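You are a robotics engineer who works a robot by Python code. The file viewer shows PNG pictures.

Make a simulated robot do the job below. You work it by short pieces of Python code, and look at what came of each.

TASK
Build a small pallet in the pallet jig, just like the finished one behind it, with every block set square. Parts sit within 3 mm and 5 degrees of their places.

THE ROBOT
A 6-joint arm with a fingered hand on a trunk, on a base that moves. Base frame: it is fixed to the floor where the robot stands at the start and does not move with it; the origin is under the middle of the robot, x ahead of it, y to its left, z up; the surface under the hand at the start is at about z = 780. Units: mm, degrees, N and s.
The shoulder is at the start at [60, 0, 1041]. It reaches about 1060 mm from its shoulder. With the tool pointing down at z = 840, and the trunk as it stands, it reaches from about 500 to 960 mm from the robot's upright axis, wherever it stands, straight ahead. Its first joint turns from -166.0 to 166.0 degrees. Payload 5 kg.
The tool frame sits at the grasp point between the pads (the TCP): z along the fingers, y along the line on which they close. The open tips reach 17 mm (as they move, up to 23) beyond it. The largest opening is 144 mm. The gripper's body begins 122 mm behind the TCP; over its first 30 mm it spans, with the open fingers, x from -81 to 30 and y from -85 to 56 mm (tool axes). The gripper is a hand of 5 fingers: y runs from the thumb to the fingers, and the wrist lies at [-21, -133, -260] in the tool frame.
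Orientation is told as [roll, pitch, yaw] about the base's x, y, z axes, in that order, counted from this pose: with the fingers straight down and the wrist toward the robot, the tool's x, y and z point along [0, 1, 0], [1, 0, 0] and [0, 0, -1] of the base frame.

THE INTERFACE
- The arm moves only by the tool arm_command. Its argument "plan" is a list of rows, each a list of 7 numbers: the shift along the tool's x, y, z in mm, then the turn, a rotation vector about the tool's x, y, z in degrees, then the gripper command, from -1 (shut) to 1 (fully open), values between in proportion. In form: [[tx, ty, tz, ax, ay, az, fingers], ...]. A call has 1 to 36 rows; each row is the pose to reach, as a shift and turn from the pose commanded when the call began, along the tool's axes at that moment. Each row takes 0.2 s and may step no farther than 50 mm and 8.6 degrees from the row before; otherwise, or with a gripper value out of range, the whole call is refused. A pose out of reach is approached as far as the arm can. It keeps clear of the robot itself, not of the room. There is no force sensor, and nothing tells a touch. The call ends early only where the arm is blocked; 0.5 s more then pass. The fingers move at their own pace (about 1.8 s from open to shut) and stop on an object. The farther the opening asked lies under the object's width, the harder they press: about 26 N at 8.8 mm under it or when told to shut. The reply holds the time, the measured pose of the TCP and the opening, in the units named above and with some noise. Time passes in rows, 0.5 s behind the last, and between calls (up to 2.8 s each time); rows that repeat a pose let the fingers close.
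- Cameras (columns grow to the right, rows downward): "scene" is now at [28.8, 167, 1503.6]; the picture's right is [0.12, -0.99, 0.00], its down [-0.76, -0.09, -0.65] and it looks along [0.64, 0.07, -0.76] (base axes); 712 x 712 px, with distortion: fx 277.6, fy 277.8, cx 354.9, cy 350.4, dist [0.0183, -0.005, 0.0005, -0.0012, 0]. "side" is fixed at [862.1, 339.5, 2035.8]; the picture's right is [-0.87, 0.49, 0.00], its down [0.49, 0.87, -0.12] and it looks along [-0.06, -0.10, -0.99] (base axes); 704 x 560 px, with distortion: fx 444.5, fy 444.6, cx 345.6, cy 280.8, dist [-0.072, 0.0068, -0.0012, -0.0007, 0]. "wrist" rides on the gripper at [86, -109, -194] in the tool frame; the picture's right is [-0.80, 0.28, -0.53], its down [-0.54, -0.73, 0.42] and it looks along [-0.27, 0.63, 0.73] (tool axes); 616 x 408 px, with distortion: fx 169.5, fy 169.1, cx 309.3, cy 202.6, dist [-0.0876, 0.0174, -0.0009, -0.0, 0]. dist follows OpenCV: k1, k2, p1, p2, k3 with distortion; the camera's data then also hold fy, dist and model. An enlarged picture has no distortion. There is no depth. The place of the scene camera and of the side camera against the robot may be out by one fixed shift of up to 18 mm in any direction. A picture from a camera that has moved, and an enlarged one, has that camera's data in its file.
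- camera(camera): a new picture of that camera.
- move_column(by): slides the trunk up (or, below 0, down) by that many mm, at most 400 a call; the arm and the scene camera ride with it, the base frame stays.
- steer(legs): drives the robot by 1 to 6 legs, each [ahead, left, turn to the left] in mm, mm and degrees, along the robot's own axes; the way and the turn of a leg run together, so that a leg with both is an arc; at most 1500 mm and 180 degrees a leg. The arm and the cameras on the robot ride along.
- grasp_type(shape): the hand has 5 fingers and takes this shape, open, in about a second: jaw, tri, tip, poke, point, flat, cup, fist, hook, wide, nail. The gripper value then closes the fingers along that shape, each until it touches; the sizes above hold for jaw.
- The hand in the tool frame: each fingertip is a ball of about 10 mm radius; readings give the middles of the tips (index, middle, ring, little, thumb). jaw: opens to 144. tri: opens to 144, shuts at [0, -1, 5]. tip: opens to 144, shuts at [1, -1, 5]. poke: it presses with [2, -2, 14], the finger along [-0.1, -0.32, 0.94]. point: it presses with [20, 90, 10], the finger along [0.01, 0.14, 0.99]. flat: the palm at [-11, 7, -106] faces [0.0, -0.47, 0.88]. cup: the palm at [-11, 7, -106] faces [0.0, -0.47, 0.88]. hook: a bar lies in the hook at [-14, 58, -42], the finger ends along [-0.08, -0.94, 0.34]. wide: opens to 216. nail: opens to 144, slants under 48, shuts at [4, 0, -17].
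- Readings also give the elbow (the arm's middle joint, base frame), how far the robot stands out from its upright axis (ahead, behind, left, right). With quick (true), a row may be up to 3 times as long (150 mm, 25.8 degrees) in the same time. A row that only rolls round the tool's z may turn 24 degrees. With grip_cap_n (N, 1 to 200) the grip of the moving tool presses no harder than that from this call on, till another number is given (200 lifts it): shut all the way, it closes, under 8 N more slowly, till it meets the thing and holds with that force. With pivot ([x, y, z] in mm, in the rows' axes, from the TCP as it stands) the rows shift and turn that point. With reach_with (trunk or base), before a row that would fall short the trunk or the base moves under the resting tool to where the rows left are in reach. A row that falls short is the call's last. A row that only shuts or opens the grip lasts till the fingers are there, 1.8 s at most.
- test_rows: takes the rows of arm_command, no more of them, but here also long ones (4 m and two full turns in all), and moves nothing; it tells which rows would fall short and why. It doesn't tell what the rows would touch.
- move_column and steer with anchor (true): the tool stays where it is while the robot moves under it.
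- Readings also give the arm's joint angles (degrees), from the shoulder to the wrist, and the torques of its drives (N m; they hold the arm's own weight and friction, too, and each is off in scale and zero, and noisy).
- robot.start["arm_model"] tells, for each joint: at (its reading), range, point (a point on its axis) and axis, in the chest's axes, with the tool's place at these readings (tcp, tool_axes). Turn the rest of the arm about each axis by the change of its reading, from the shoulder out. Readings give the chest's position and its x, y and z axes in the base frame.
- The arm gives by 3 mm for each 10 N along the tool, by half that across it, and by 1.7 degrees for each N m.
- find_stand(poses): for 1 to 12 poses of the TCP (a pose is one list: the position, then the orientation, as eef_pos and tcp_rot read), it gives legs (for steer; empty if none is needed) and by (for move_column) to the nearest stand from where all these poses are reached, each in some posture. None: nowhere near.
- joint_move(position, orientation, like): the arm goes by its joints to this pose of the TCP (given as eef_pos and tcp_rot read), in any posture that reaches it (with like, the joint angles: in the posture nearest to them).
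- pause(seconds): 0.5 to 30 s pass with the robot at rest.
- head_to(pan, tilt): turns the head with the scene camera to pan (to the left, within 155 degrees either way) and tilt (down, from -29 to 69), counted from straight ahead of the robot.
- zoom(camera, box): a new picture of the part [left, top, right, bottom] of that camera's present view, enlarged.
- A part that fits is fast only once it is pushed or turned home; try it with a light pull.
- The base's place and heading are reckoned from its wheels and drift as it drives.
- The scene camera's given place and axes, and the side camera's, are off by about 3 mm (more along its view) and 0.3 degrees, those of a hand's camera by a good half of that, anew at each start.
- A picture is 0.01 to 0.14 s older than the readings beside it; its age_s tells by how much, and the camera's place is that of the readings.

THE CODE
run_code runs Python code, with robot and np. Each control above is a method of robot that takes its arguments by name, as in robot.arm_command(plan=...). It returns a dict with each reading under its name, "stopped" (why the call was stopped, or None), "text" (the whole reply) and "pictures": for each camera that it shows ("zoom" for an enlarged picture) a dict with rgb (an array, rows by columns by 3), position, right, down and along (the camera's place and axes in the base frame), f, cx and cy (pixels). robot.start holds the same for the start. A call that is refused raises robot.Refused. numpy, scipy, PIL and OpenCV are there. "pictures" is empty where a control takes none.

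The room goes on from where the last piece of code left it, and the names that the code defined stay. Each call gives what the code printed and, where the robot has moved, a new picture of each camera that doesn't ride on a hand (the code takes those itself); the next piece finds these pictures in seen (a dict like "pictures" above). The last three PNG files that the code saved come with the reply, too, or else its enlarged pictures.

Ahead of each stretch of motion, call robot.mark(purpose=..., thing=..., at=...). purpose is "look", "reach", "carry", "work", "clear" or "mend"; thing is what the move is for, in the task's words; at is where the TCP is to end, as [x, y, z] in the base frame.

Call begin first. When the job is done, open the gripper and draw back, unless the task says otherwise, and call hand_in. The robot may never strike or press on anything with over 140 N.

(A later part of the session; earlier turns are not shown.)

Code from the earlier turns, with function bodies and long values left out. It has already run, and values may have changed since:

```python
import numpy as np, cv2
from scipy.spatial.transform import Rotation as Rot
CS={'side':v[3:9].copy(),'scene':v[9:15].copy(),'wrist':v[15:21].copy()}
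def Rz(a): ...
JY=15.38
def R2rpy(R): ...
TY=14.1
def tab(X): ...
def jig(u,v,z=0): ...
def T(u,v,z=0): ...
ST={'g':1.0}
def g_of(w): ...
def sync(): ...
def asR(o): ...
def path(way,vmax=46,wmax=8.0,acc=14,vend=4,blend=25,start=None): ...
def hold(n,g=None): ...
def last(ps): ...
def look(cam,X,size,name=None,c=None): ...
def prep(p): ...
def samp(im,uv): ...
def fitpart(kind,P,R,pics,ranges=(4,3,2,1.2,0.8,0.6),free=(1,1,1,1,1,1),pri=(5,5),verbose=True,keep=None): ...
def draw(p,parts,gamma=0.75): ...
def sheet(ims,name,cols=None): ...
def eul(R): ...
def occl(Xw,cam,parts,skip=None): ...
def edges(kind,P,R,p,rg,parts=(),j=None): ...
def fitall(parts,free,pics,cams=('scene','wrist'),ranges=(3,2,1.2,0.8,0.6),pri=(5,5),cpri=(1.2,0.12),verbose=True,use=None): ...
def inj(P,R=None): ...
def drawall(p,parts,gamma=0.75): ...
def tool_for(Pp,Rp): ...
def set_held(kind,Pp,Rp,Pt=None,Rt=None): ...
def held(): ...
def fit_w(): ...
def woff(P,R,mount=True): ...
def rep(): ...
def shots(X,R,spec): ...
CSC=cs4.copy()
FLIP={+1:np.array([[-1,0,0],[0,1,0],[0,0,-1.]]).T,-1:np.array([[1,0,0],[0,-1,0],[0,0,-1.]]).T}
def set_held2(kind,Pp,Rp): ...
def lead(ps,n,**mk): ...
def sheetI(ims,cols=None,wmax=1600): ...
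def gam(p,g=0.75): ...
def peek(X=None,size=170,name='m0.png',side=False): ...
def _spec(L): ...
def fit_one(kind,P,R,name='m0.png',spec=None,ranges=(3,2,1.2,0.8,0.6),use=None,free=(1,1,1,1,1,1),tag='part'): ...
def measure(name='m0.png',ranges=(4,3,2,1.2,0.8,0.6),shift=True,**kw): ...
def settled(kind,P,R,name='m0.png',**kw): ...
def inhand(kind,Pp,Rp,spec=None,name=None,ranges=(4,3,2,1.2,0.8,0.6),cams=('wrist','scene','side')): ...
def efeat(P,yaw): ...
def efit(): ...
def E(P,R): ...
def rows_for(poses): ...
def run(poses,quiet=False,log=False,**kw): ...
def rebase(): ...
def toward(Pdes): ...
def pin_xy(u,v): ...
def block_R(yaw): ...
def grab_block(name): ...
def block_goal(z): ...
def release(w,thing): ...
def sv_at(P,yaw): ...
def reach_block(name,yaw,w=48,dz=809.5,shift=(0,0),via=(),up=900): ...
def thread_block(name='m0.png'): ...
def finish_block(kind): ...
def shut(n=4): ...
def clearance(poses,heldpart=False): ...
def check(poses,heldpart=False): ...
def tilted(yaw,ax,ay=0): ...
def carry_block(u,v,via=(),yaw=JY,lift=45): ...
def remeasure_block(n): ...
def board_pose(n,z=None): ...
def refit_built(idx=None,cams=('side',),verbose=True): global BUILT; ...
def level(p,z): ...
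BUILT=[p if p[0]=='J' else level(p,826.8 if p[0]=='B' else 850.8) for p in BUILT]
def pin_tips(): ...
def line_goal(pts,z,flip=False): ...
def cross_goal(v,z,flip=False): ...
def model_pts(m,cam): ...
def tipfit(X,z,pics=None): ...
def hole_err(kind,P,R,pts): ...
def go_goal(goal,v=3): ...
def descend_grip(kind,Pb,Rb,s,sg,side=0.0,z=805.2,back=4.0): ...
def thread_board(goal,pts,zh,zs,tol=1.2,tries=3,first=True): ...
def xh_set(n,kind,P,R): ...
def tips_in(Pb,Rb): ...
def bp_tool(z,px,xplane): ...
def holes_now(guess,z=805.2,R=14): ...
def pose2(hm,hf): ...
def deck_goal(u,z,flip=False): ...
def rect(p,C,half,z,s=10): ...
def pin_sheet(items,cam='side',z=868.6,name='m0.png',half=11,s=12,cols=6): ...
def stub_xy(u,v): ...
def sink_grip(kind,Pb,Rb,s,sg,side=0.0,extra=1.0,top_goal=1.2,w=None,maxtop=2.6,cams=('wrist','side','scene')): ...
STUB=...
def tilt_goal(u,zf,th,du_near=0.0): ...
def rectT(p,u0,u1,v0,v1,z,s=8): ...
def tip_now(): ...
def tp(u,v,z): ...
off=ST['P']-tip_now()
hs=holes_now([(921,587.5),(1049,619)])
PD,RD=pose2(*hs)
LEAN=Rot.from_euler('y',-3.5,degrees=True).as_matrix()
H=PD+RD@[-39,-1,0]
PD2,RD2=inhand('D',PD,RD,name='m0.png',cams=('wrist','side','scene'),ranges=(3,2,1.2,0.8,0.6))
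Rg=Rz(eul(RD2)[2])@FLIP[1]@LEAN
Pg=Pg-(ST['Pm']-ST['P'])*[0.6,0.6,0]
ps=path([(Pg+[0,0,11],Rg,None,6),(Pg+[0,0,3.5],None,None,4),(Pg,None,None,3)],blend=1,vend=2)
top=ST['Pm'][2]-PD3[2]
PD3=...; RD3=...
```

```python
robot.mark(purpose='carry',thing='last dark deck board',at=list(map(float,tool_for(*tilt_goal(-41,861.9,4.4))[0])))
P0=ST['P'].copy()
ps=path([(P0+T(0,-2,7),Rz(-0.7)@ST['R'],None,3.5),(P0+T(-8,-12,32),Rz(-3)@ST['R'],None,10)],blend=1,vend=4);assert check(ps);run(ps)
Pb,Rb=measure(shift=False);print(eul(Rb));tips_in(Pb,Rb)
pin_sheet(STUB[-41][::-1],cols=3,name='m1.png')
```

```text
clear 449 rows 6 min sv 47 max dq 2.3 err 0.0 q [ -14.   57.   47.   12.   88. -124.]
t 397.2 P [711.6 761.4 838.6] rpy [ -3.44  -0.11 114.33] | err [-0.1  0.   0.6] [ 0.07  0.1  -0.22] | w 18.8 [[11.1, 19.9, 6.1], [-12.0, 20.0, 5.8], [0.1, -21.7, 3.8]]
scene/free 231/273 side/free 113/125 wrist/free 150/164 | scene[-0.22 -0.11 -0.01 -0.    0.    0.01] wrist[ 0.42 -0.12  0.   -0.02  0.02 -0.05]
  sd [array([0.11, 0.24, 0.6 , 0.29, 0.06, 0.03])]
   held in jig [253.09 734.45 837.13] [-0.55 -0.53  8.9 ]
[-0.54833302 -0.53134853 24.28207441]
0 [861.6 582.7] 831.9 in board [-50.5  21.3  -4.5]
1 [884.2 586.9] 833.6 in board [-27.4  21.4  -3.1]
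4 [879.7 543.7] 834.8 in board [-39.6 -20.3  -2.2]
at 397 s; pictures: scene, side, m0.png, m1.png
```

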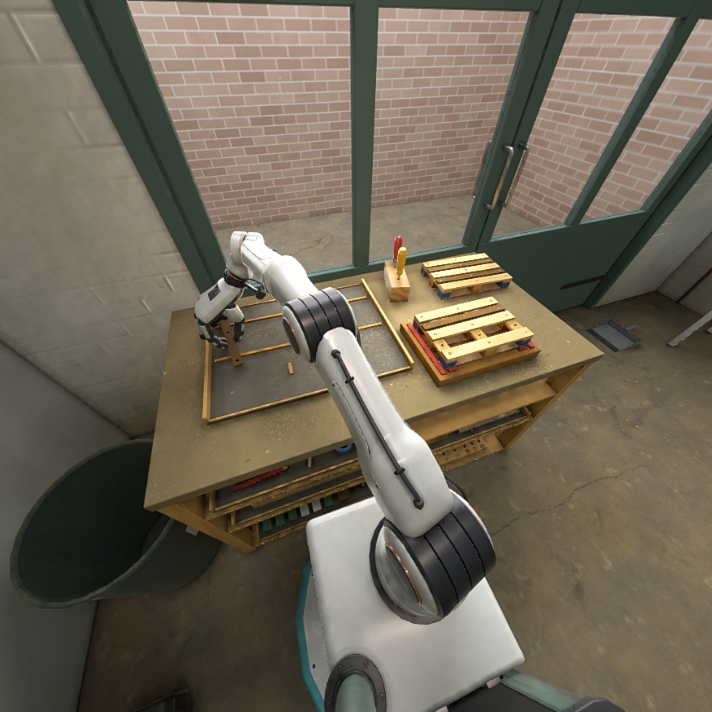

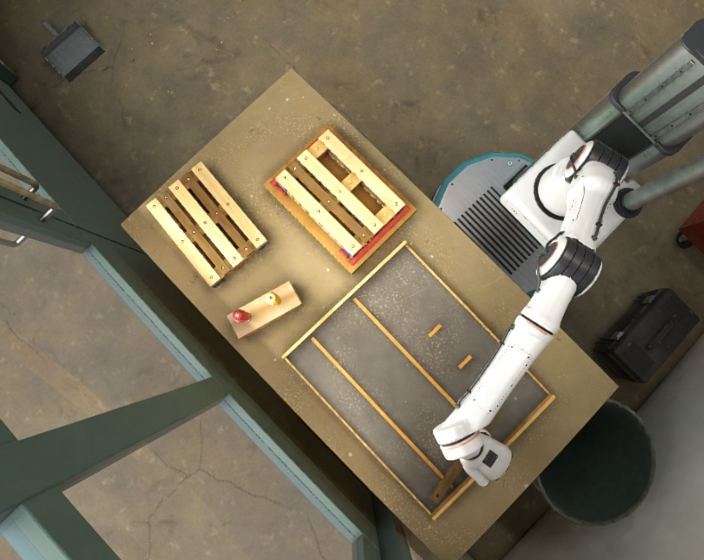

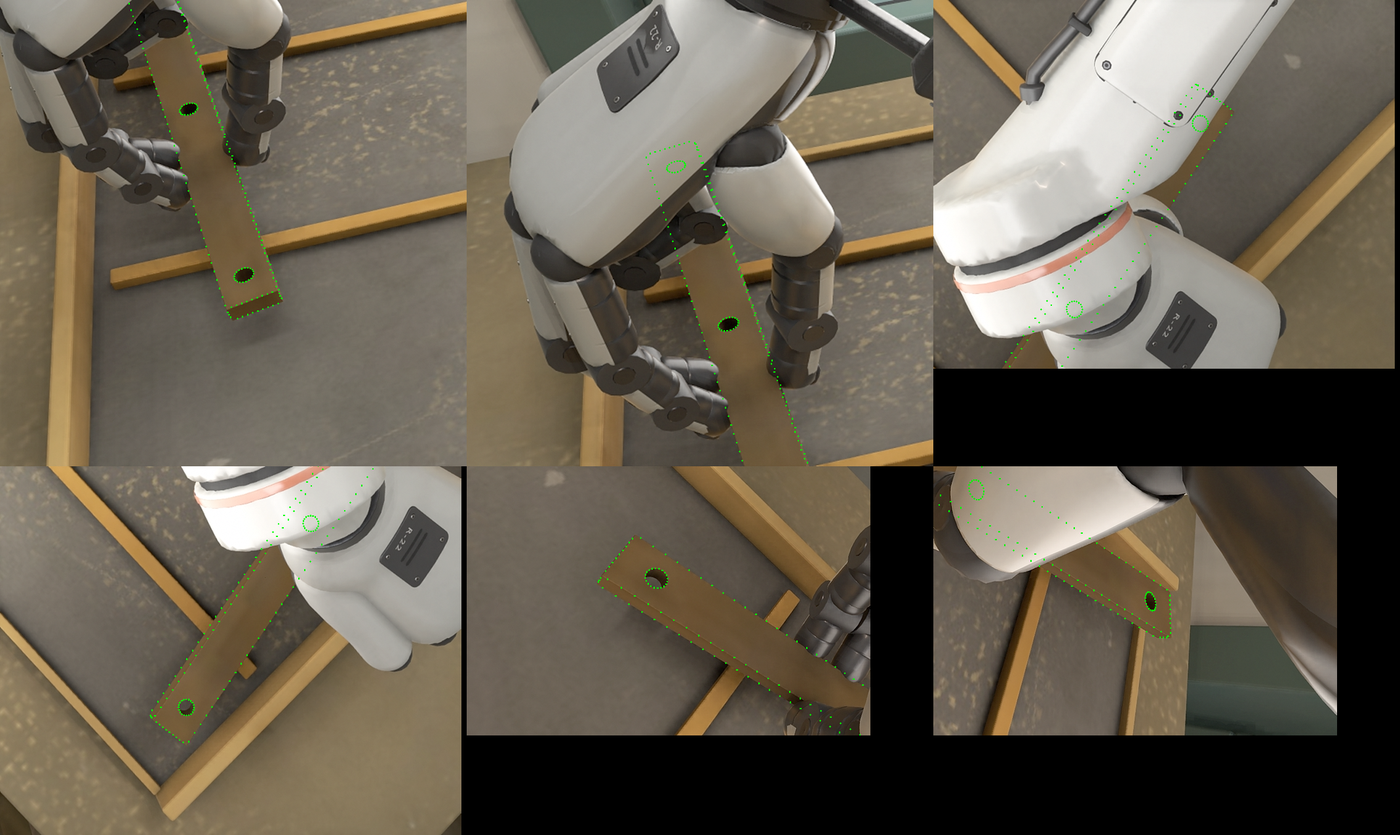

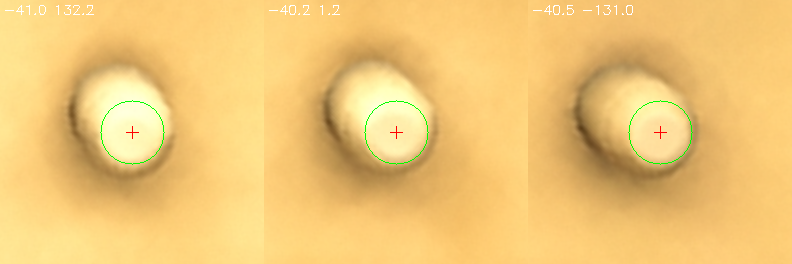

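```python
Pt,Rt=tool_for(*tilt_goal(-41,875,4.4));print(inj(Pt),R2rpy(Rt),sv_at(Pt,Rt))
Pl,Rl=tool_for(*tilt_goal(-41,900,0))
P0=ST['P'].copy()
ps=path([(P0+T(-14,-25,22),Rz(-4)@ST['R'],None,18),(T(720,170,910),asR(52)@LEAN,None),(np.r_[(Pl+Rz(JY)@[0,25,0])[:2],915],Rl,None),(Pt+[0,0,10],Rt,None,10),(Pt,Rt,None,5)],vmax=38,wmax=7,acc=10,blend=14,vend=2)
assert check(ps,True)
low=[min((p[0]+p[1]@ST['hP']+p[1]@ST['hR']@[s,0,-9])[2] for s in(-150,150)) for p in ps];print(np.round(low))
run(ps,log=True)
Pb,Rb=measure();hole_err('D',Pb,Rb,STUB[-41]);tips_in(Pb,Rb)
```

```text
[-39.35099881  39.0792844  898.45330746] [ 1.42889099 -0.57024114 15.71949623] (104, array([ 54.,  17., 103.,  30.,  56., -98.]))
clear 118 rows 28 min sv 64 max dq 8.3 err 0.0 q [ 54.  17. 102.  29.  56. -97.]
[833. 843. 850. 854. 858. 863. 867. 872. 876. 881. 886. 890. 895. 899. 900. 900. 901. 902. 903. 903. 904. 904. 902. 897. 890. 883. 878. 874.]
t 403.8 P [649.8  29.  898.2] rpy [ 1.2  -0.32 15.6 ] | err [-1.   0.6 -0.3] [-0.29  0.18 -0.12] | w 18.7 [[12.8, 19.4, 4.9], [-11.8, 19.1, 5.4], [0.1, -21.7, 3.8]]
scene/fix 1069/1268 scene/free 191/211 side/free 156/183 wrist/fix 337/440 wrist/free 146/167 | scene[-0.75  0.28  1.26  0.04  0.02  0.03] wrist[ 0.84  0.4  -0.36  0.01  0.01 -0.04]
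  sd [array([0.05, 0.03, 0.05, 0.25, 0.02, 0.02])]
   held in jig [-39.84   0.76 892.63] [ -0.86   5.33 -88.88]
   holes - pins [[3.1, 1.2, 871.4], [0.2, 0.4, 883.7], [-1.6, 0.8, 895.9]]
0 [ 656.4 -116.7] 893.7 in board [-51.7  20.1  -3.5]
1 [ 656.8 -141.3] 892.6 in board [-27.1  19.4  -2.2]
4 [ 615.6 -130.5] 894.3 in board [-39.7 -21.2  -2.4]
at 404 s; pictures: scene, side, m0.png
```

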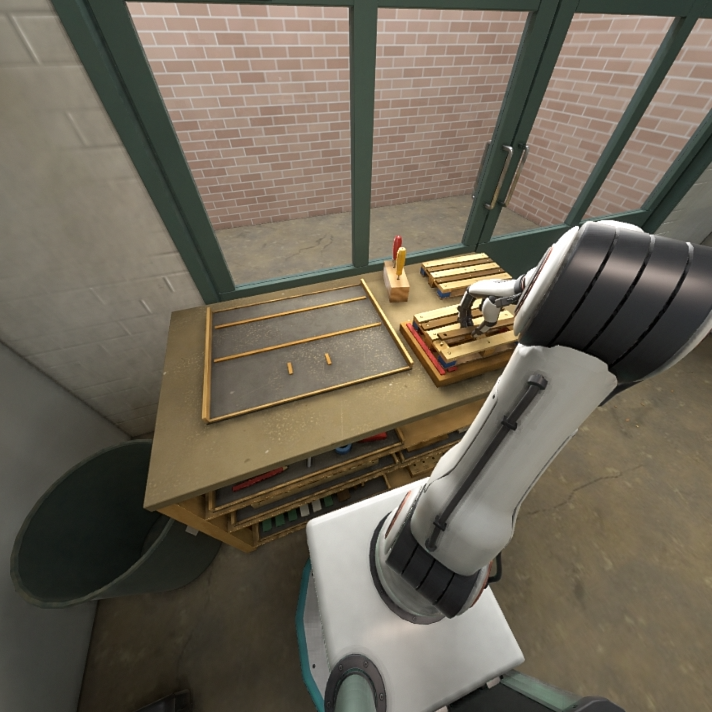

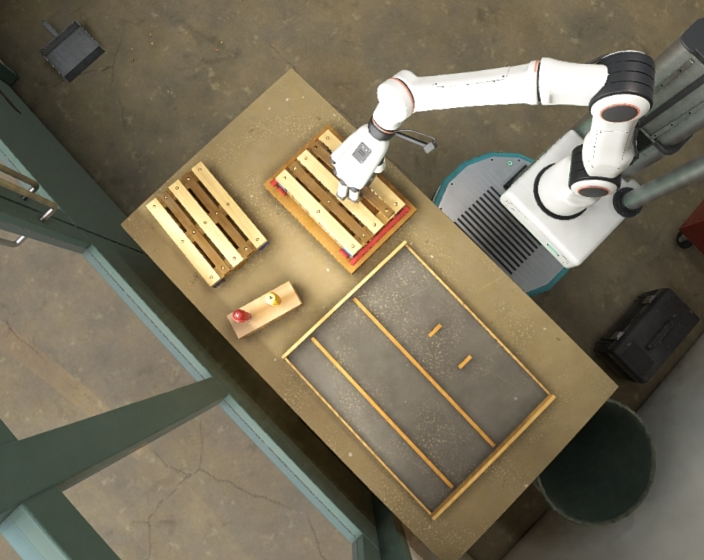

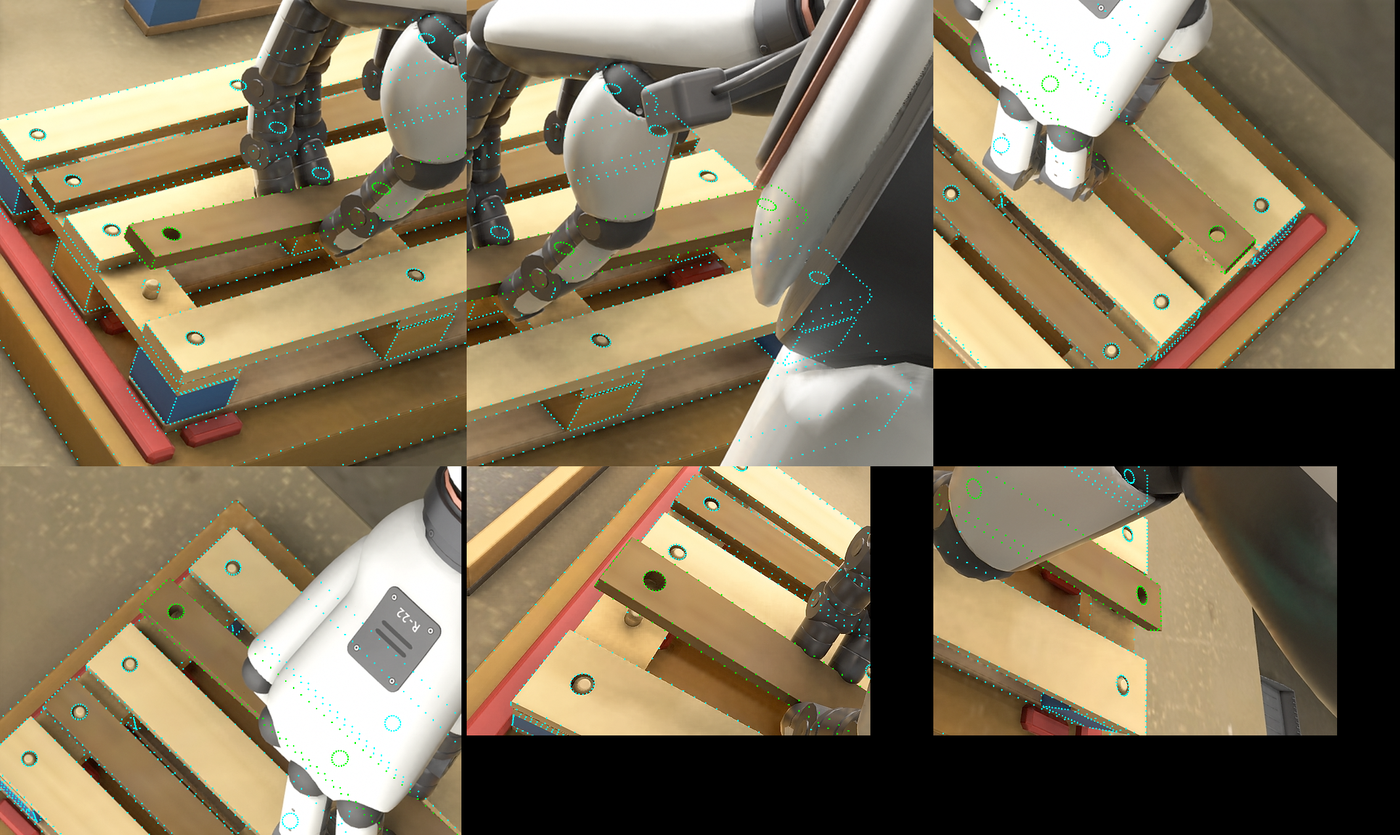

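```python
go_goal(tilt_goal(-41,871.2,4.5),v=3)
Pb,Rb=measure(shift=False);e=hole_err('D',Pb,Rb,STUB[-41]);tips_in(Pb,Rb)
```

```text
t 404.8 P [650.8  27.5 895.9] rpy [ 1.   -1.31 14.49] | err [-0.2  0.   0.1] [ 0.34  0.22 -0.15] | w 18.7 [[12.8, 19.4, 4.9], [-11.8, 19.1, 5.4], [0.1, -21.7, 3.8]]
scene/fix 1040/1251 scene/free 186/214 side/free 151/183 wrist/fix 351/443 wrist/free 153/168 | scene[-0.28  0.38  1.15  0.05  0.02 -0.  ] wrist[-0.2   0.75 -0.11 -0.01  0.07  0.03]
  sd [array([0.05, 0.03, 0.05, 0.24, 0.02, 0.02])]
   held in jig [-41.02  -0.3  890.71] [  0.25   5.1  -89.86]
   holes - pins [[-0.1, 0.0, 870.0], [-0.8, -0.7, 881.7], [-0.3, -0.2, 893.5]]
0 [ 657.3 -118.9] 891.7 in board [-50.9  21.2  -3.7]
1 [ 657.2 -143.5] 890.8 in board [-26.3  20.5  -2.4]
4 [ 616.3 -131.9] 891.6 in board [-39.  -20.2  -2.5]
at 405 s; pictures: scene, side, m0.png
```

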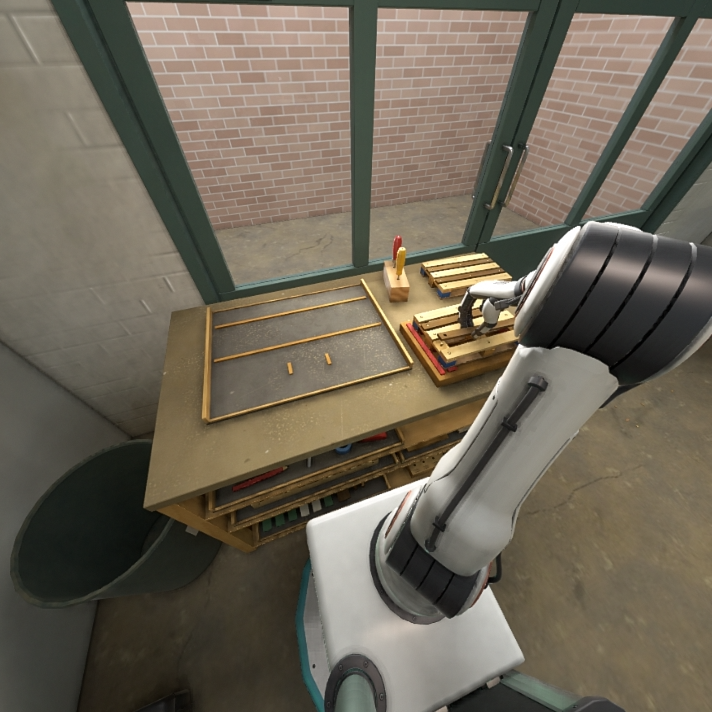

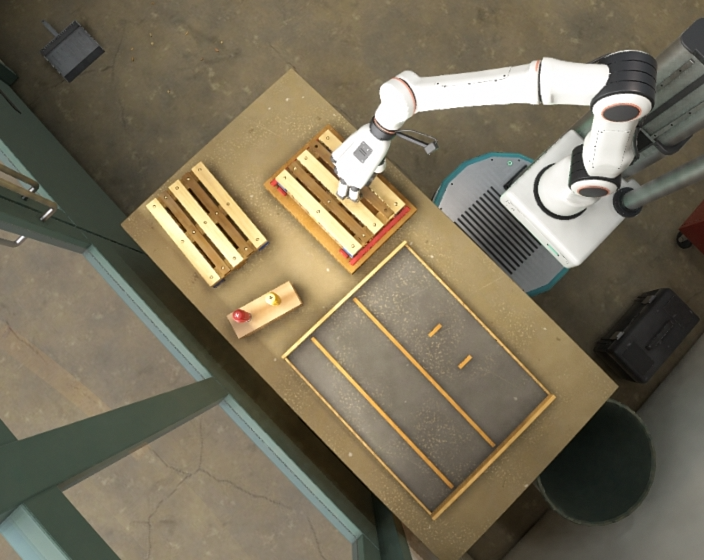

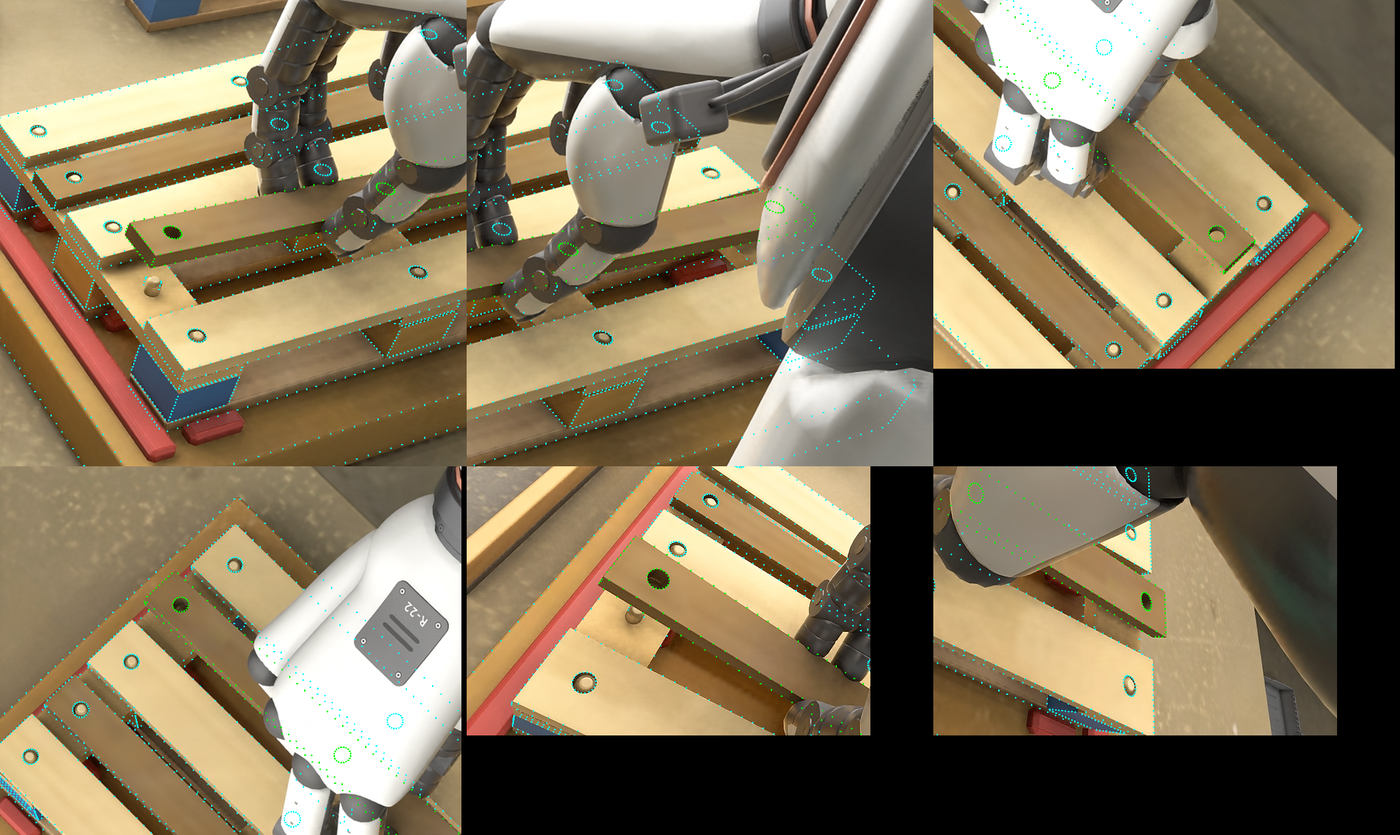

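```python
Pt,Rt=tool_for(*tilt_goal(-41,862.0,4.7,-0.2));Ph,_=tool_for(*tilt_goal(-41,868.3,4.7,-0.2))
run(path([(Ph,Rt,None,2.5),(Pt,Rt,None,3)],blend=0.5,vend=2))
Pb,Rb=measure(name=None,shift=False);hole_err('D',Pb,Rb,STUB[-41])
zf=(Pb+Rb@[132,0,-9])[2]
if zf<864.5:
    run(hold(2,-1.0),grip_cap_n=5)
    Pb,Rb=measure(shift=False);hole_err('D',Pb,Rb,STUB[-41]);tips_in(Pb,Rb)
```

```text
t 406.0 P [650.9  27.8 888. ] rpy [ 0.59 -1.03 14.5 ] | err [-0.4  0.3  1.4] [ 0.32  0.26 -0.18] | w 18.7 [[12.8, 19.4, 4.9], [-11.8, 19.1, 5.4], [0.1, -21.7, 3.8]]
scene/fix 1047/1255 scene/free 194/216 side/free 159/188 wrist/fix 357/432 wrist/free 149/169 | scene[-0.41  0.21  0.78  0.04  0.    0.03] wrist[ 0.21  0.49 -1.47  0.    0.01  0.03]
  sd [array([0.06, 0.03, 0.05, 0.24, 0.02, 0.01])]
   held in jig [-40.49  -0.49 881.49] [  0.01   4.6  -90.31]
   holes - pins [[-0.7, -0.3, 861.9], [-0.3, -1.0, 872.5], [1.2, -0.4, 883.1]]
t 406.8 P [651.3  28.  888.2] rpy [ 0.6  -1.   14.55] | err [-0.1  0.5  1.6] [ 0.32  0.28 -0.13] | w 18.7 [[12.0, 20.6, 5.9], [-12.0, 19.9, 6.1], [0.1, -21.7, 3.8]]
scene/fix 1031/1243 scene/free 187/218 side/free 164/185 wrist/fix 371/442 wrist/free 155/171 | scene[-0.08  0.5   1.13  0.06  0.02 -0.02] wrist[ 0.21  0.5  -1.64 -0.03  0.01  0.06]
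  sd [array([0.05, 0.03, 0.05, 0.24, 0.02, 0.01])]
   held in jig [-40.06  -0.51 881.24] [ -0.38   4.75 -90.69]
   holes - pins [[-1.2, -0.3, 861.3], [0.1, -1.0, 872.3], [2.5, -0.4, 883.2]]
0 [ 659.1 -119.3] 882.8 in board [-51.   21.3  -2.5]
1 [ 658.6 -143.3] 882.3 in board [-27.1  20.5  -1. ]
4 [ 616.8 -131.5] 884.0 in board [-39.4 -21.1  -0.6]
at 407 s; pictures: scene, side, m0.png
```

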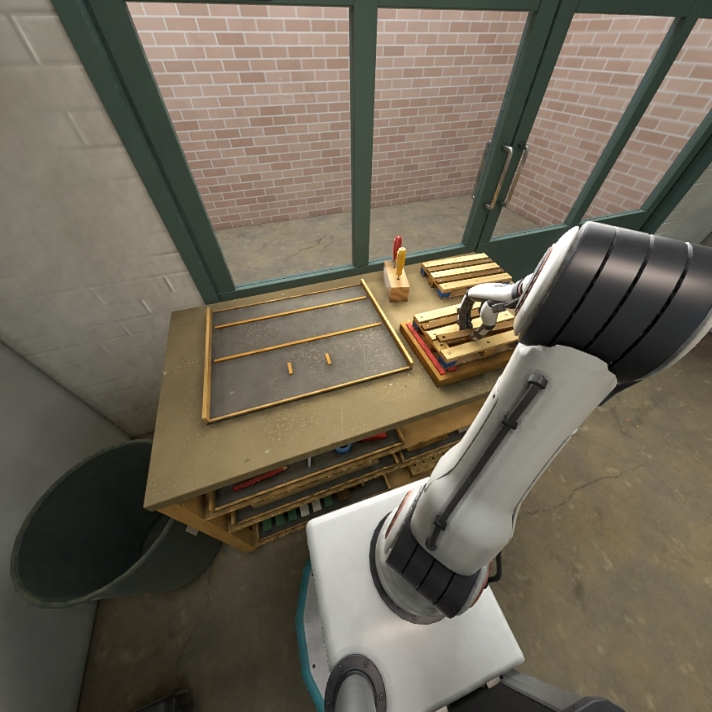

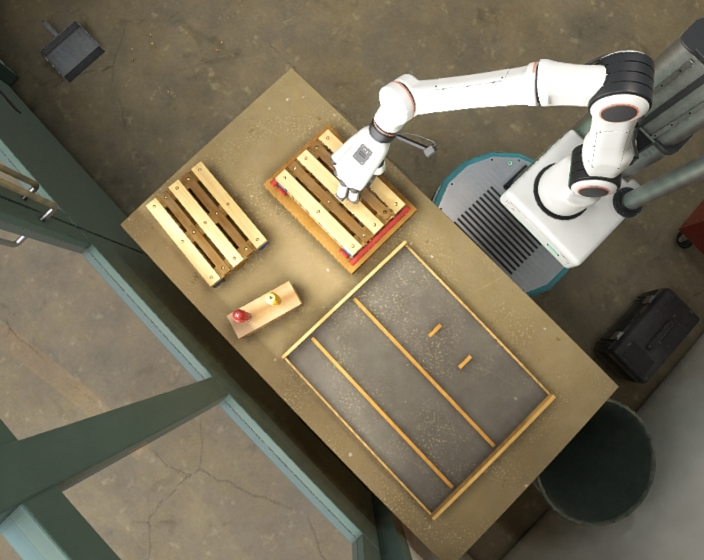

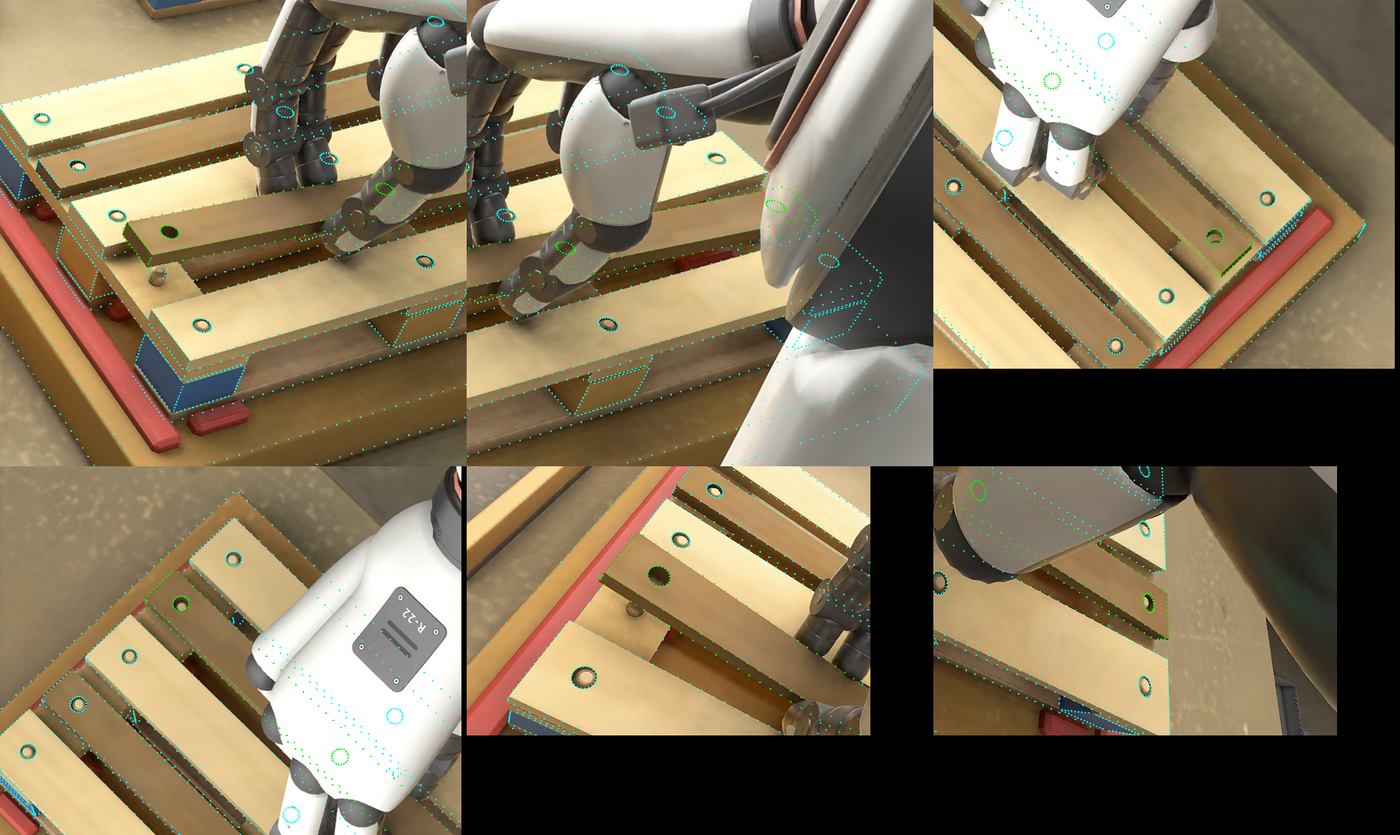

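```python
Pt,Rt=tool_for(*tilt_goal(-41,861.5,4.72,-0.4));print(inj(Pt)-inj(ST['P']),R2rpy(Rt)-R2rpy(ST['R']))
run([(Pt,Rt,-1.0)])
Pb,Rb=measure(shift=False);hole_err('D',Pb,Rb,STUB[-41]);tips_in(Pb,Rb)
```

```text
[-1.30630619  0.13220152  0.07405127] [-0.03217382 -0.37720189  0.85118117]
t 407.5 P [650.8  27.4 885.6] rpy [ 0.22 -1.62 15.3 ] | err [ 0.8  0.1 -1.1] [ 0.05 -0.04 -0.23] | w 19.2 [[11.6, 17.4, 4.3], [-11.4, 18.3, 5.0], [1.0, -19.2, 4.4]]
scene/fix 1025/1228 scene/free 198/226 side/free 161/184 wrist/fix 391/456 wrist/free 156/172 | scene[ 0.46  0.2   1.22  0.09  0.03 -0.02] wrist[-0.31  0.76 -0.21 -0.06  0.04 -0.01]
  sd [array([0.05, 0.03, 0.05, 0.25, 0.02, 0.01])]
   held in jig [-41.37  -0.15 879.74] [ -0.87   4.12 -90.15]
   holes - pins [[-1.3, -0.2, 861.3], [-1.3, -0.7, 870.8], [-0.2, -0.0, 880.2]]
0 [ 655.1 -120. ] 881.8 in board [-49.9  19.1  -1.2]
1 [ 656.5 -143. ] 881.1 in board [-26.9  20.1  -0.3]
4 [ 618.8 -131.3] 880.7 in board [-39.2 -17.4  -2.2]
at 409 s; pictures: scene, side, m0.png
```

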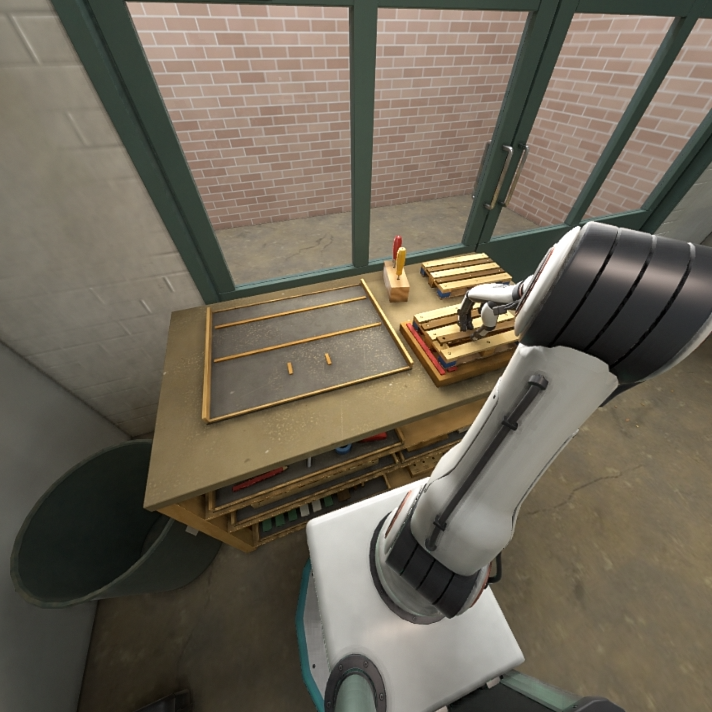

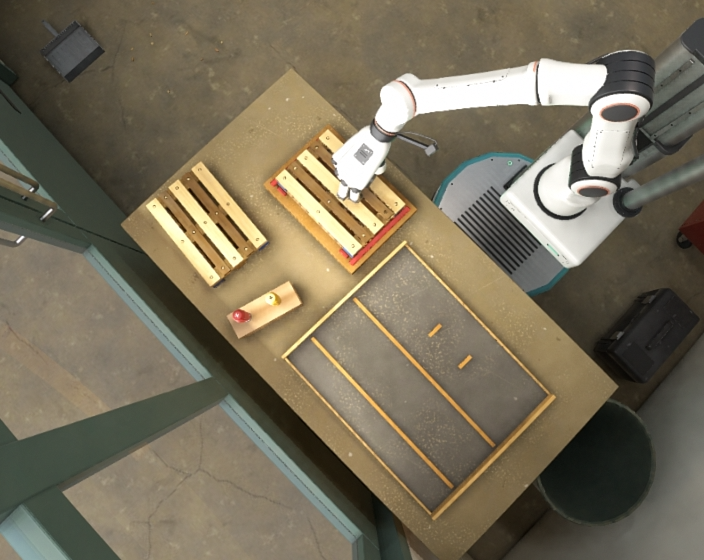

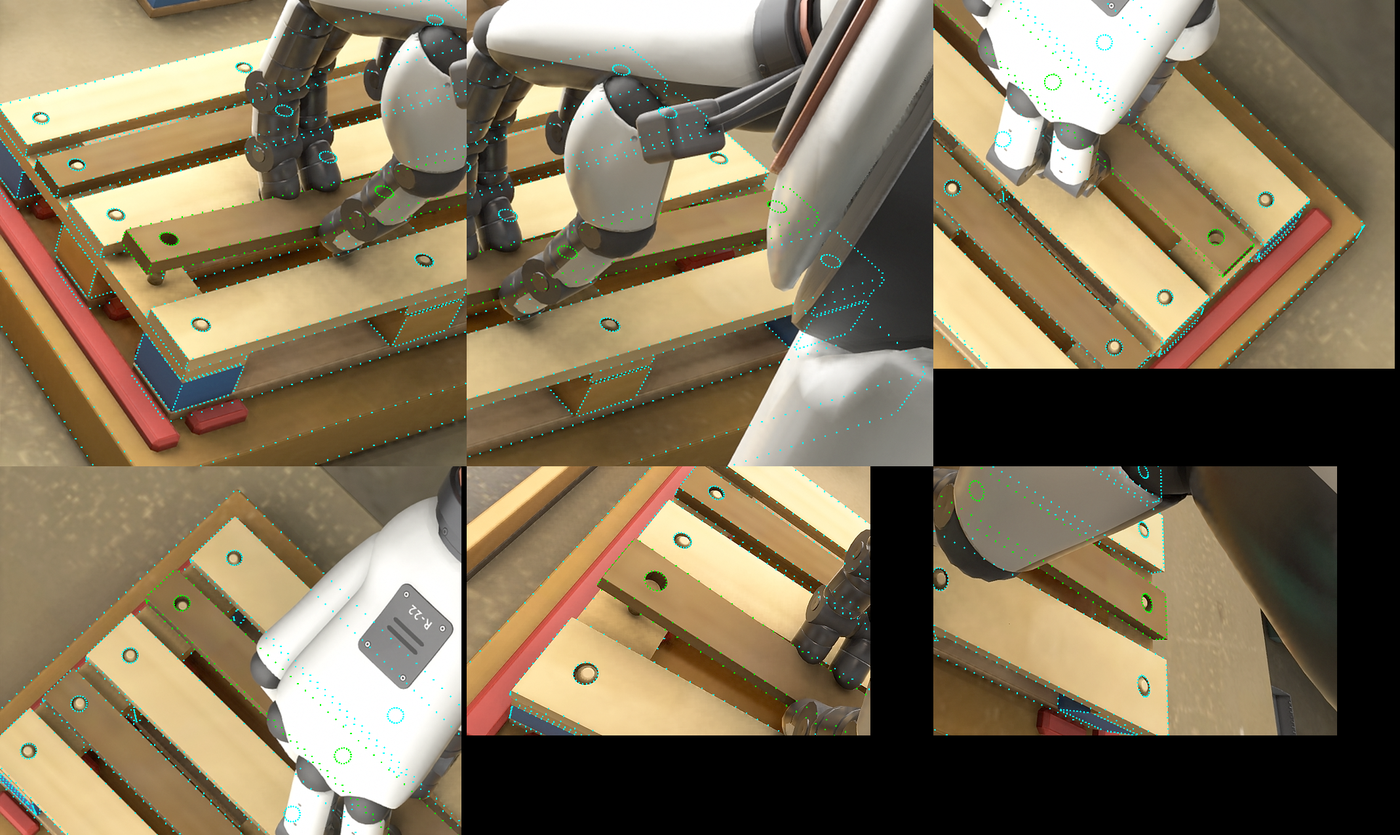

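```python
X=ST['Pm']+ST['Rm']@[0,-22,12]
z=look('scene',X,55,None,CSC);w=look('wrist',X,70,None,ST['cw']);sheetI([gam(z),gam(w)],wmax=1400).save('m0.png')
print(ST['r']['joint torques'],inj(X))
Pb,Rb=measure(name=None,shift=False);hole_err('D',Pb,Rb,STUB[-41])
```

```text
[-0.17, -26.38, 0.62, -15.73, 1.87, 0.68, 0.12] [-61.31044959  38.19476175 872.98073306]
scene/fix 1017/1237 scene/free 194/228 side/free 148/183 wrist/fix 381/449 wrist/free 161/172 | scene[ 0.55  0.64  1.24  0.09  0.03 -0.05] wrist[-0.36  0.77 -0.11 -0.04  0.06 -0.02]
  sd [array([0.05, 0.03, 0.05, 0.24, 0.02, 0.01])]
   held in jig [-41.16  -0.3  879.56] [ -1.22   4.11 -90.15]
   holes - pins [[-1.2, -0.3, 861.1], [-1.2, -0.9, 870.6], [-0.0, -0.2, 880.0]]
at 414 s; pictures: m0.png
```

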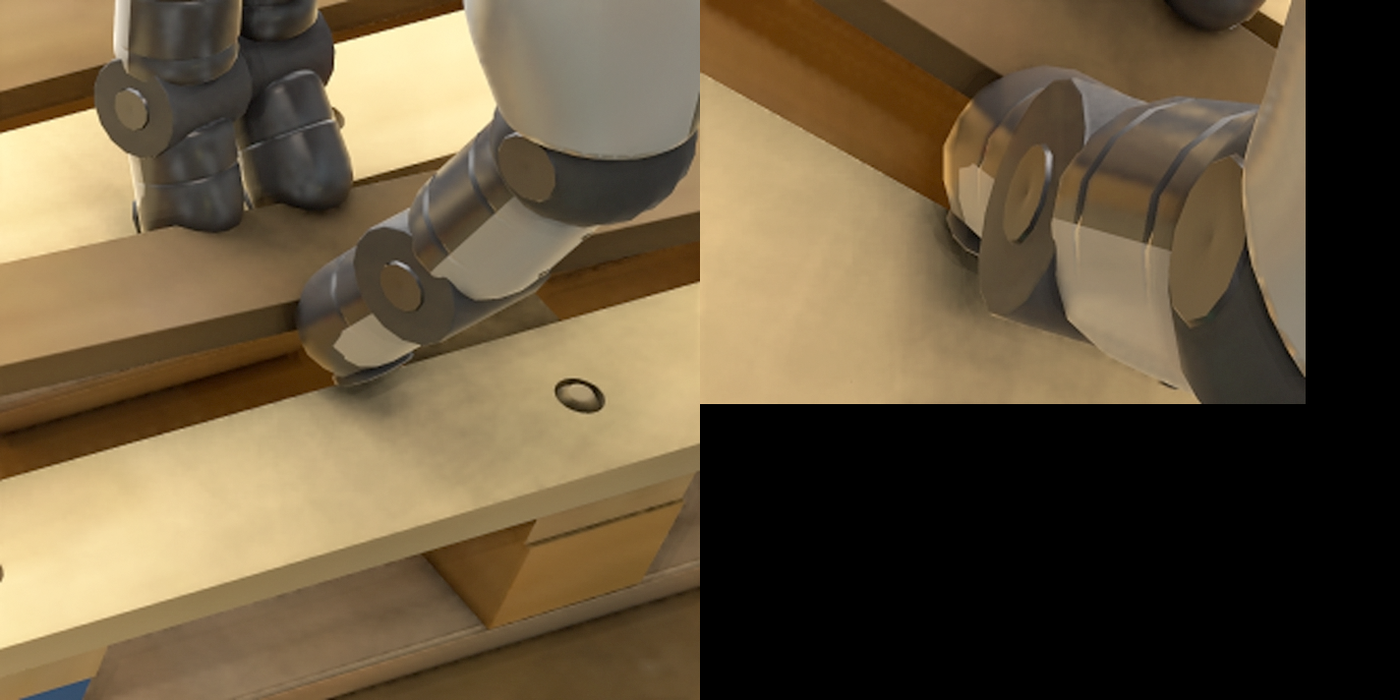

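```python
release(32,'last dark deck board')
P,R=tilt_goal(-41,860.3,0.3)
pl=settled('D',P,R,name='m0.png',ranges=(5,4,3,2,1.2,0.8,0.6));hole_err('D',pl[1],pl[2],STUB[-41])
```

```text
t 415.8 P [650.3  27.1 887.2] rpy [ 0.13 -1.53 15.25] | err [ 0.3 -0.2  0.6] [-0.06  0.03 -0.29] | w 34.3 [[12.5, 26.1, 4.8], [-11.6, 25.9, 4.6], [-0.3, -29.1, 3.7]]
scene/fix 1055/1262 scene/free 204/236 side/free 165/184 wrist/fix 400/443 wrist/free 152/169 | scene[1.16 0.56 0.71 0.   0.07 0.02] wrist[ 0.82  0.99 -0.54 -0.05  0.05  0.09]
  sd [array([0.04, 0.03, 0.05, 0.25, 0.02, 0.01])]
   placed in jig [-41.25   1.16 869.21] [ -0.38   0.05 -89.79]
   holes - pins [[-0.3, 0.2, 860.1], [-1.1, -0.0, 860.2], [-0.8, 1.0, 860.3]]
at 416 s; pictures: scene, side, m0.png
```

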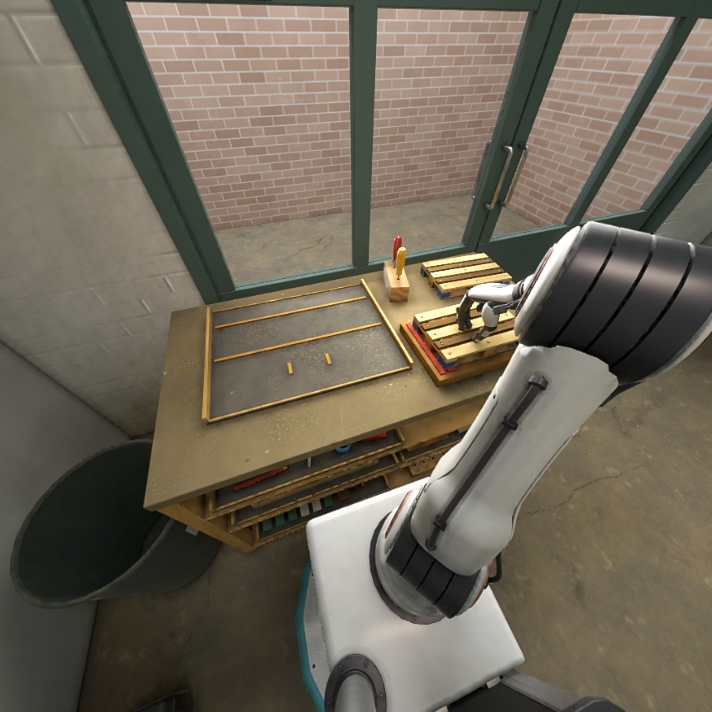

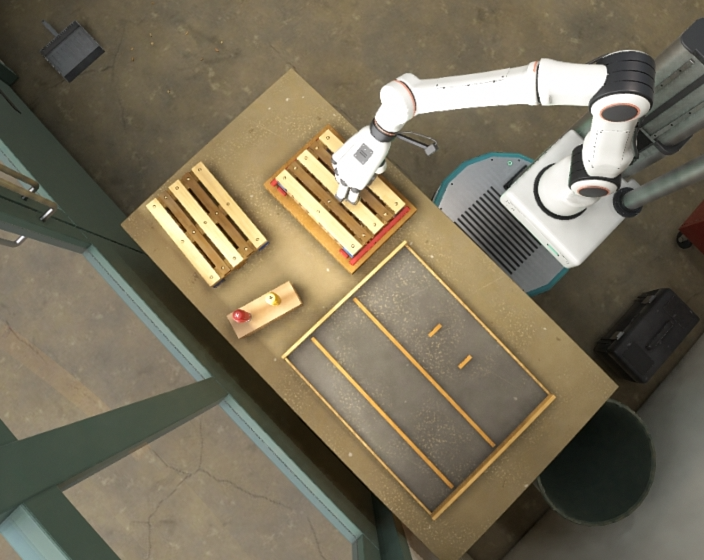

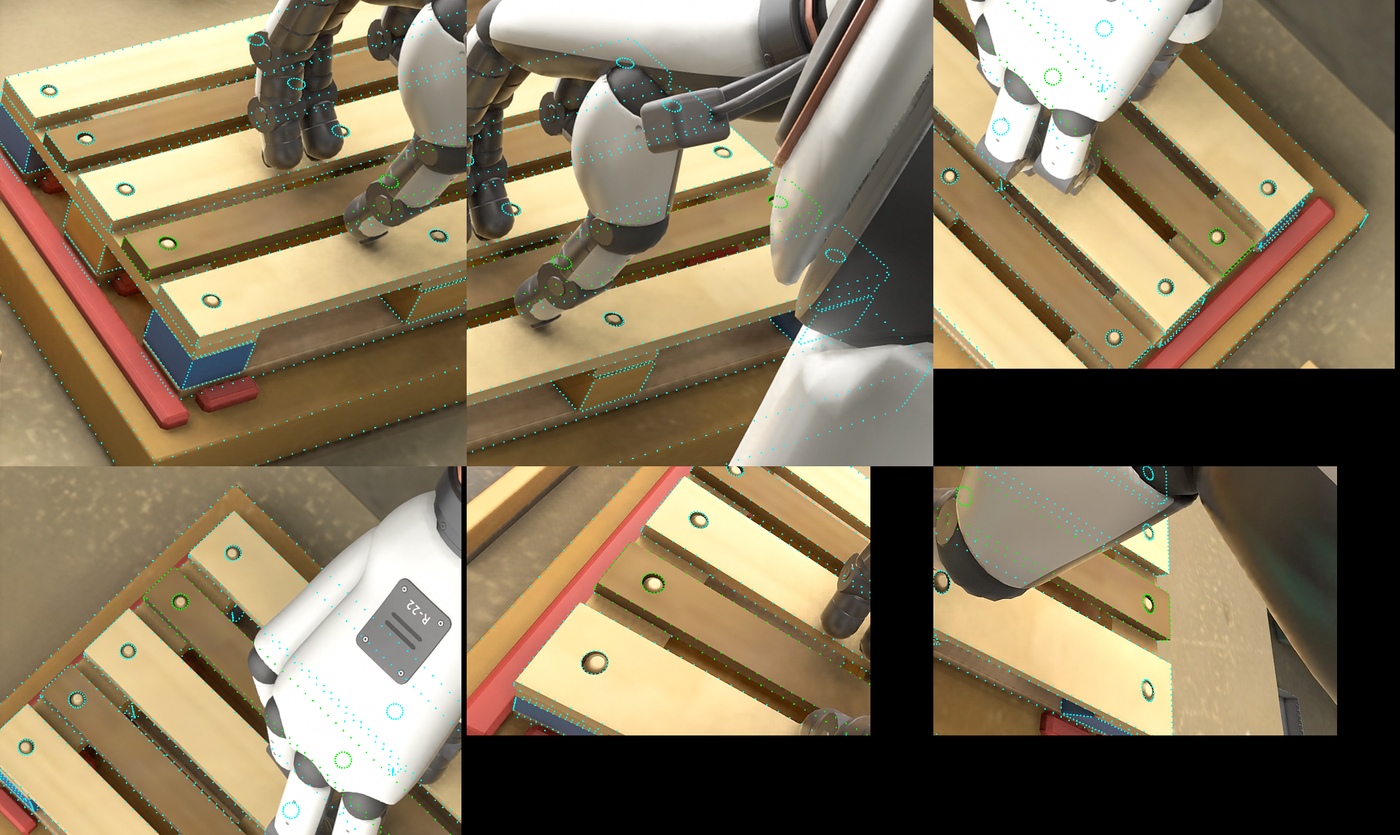

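```python
BUILT.append(level(pl,868.8))
P0=ST['P'].copy();Hh=T(740,330,980)
ps=path([(np.r_[P0[:2],935],None,None,20),(Hh,65,1.0)],vmax=42,wmax=7.5,acc=12,blend=25,vend=4)
assert check(ps)
robot.mark(purpose='clear',thing='finished pallet',at=list(map(float,Hh)))
run(ps,grip_cap_n=200)
a=look('side',jig(0,0,850),440,None,CS['side']);b=look('scene',jig(0,0,845),400,None,CSC)
sheetI([gam(a),gam(b)],wmax=1600).save('m0.png')
print([ (i,p[0]) for i,p in enumerate(BUILT)])
```

```text
clear 247 rows 17 min sv 101 max dq 4.7 err 0.0 q [  5.   6. 104.  21.  63. -92.]
t 420.2 P [638.9 499.9 978.4] rpy [ 0.09  0.07 64.68] | err [ 1.6 -0.5 -1.6] [-0.02  0.12 -0.32] | w 143.9 [[13.6, 81.8, 4.0], [-11.6, 82.1, 6.0], [0.6, -83.4, 3.4]]
[(0, 'J'), (1, 'B'), (2, 'B'), (3, 'K'), (4, 'K'), (5, 'N'), (6, 'B'), (7, 'N'), (8, 'N'), (9, 'N'), (10, 'N'), (11, 'K'), (12, 'K'), (13, 'C'), (14, 'C'), (15, 'C'), (16, 'L'), (17, 'L'), (18, 'L'), (19, 'D'), (20, 'D')]
at 420 s; pictures: scene, side, m0.png
```

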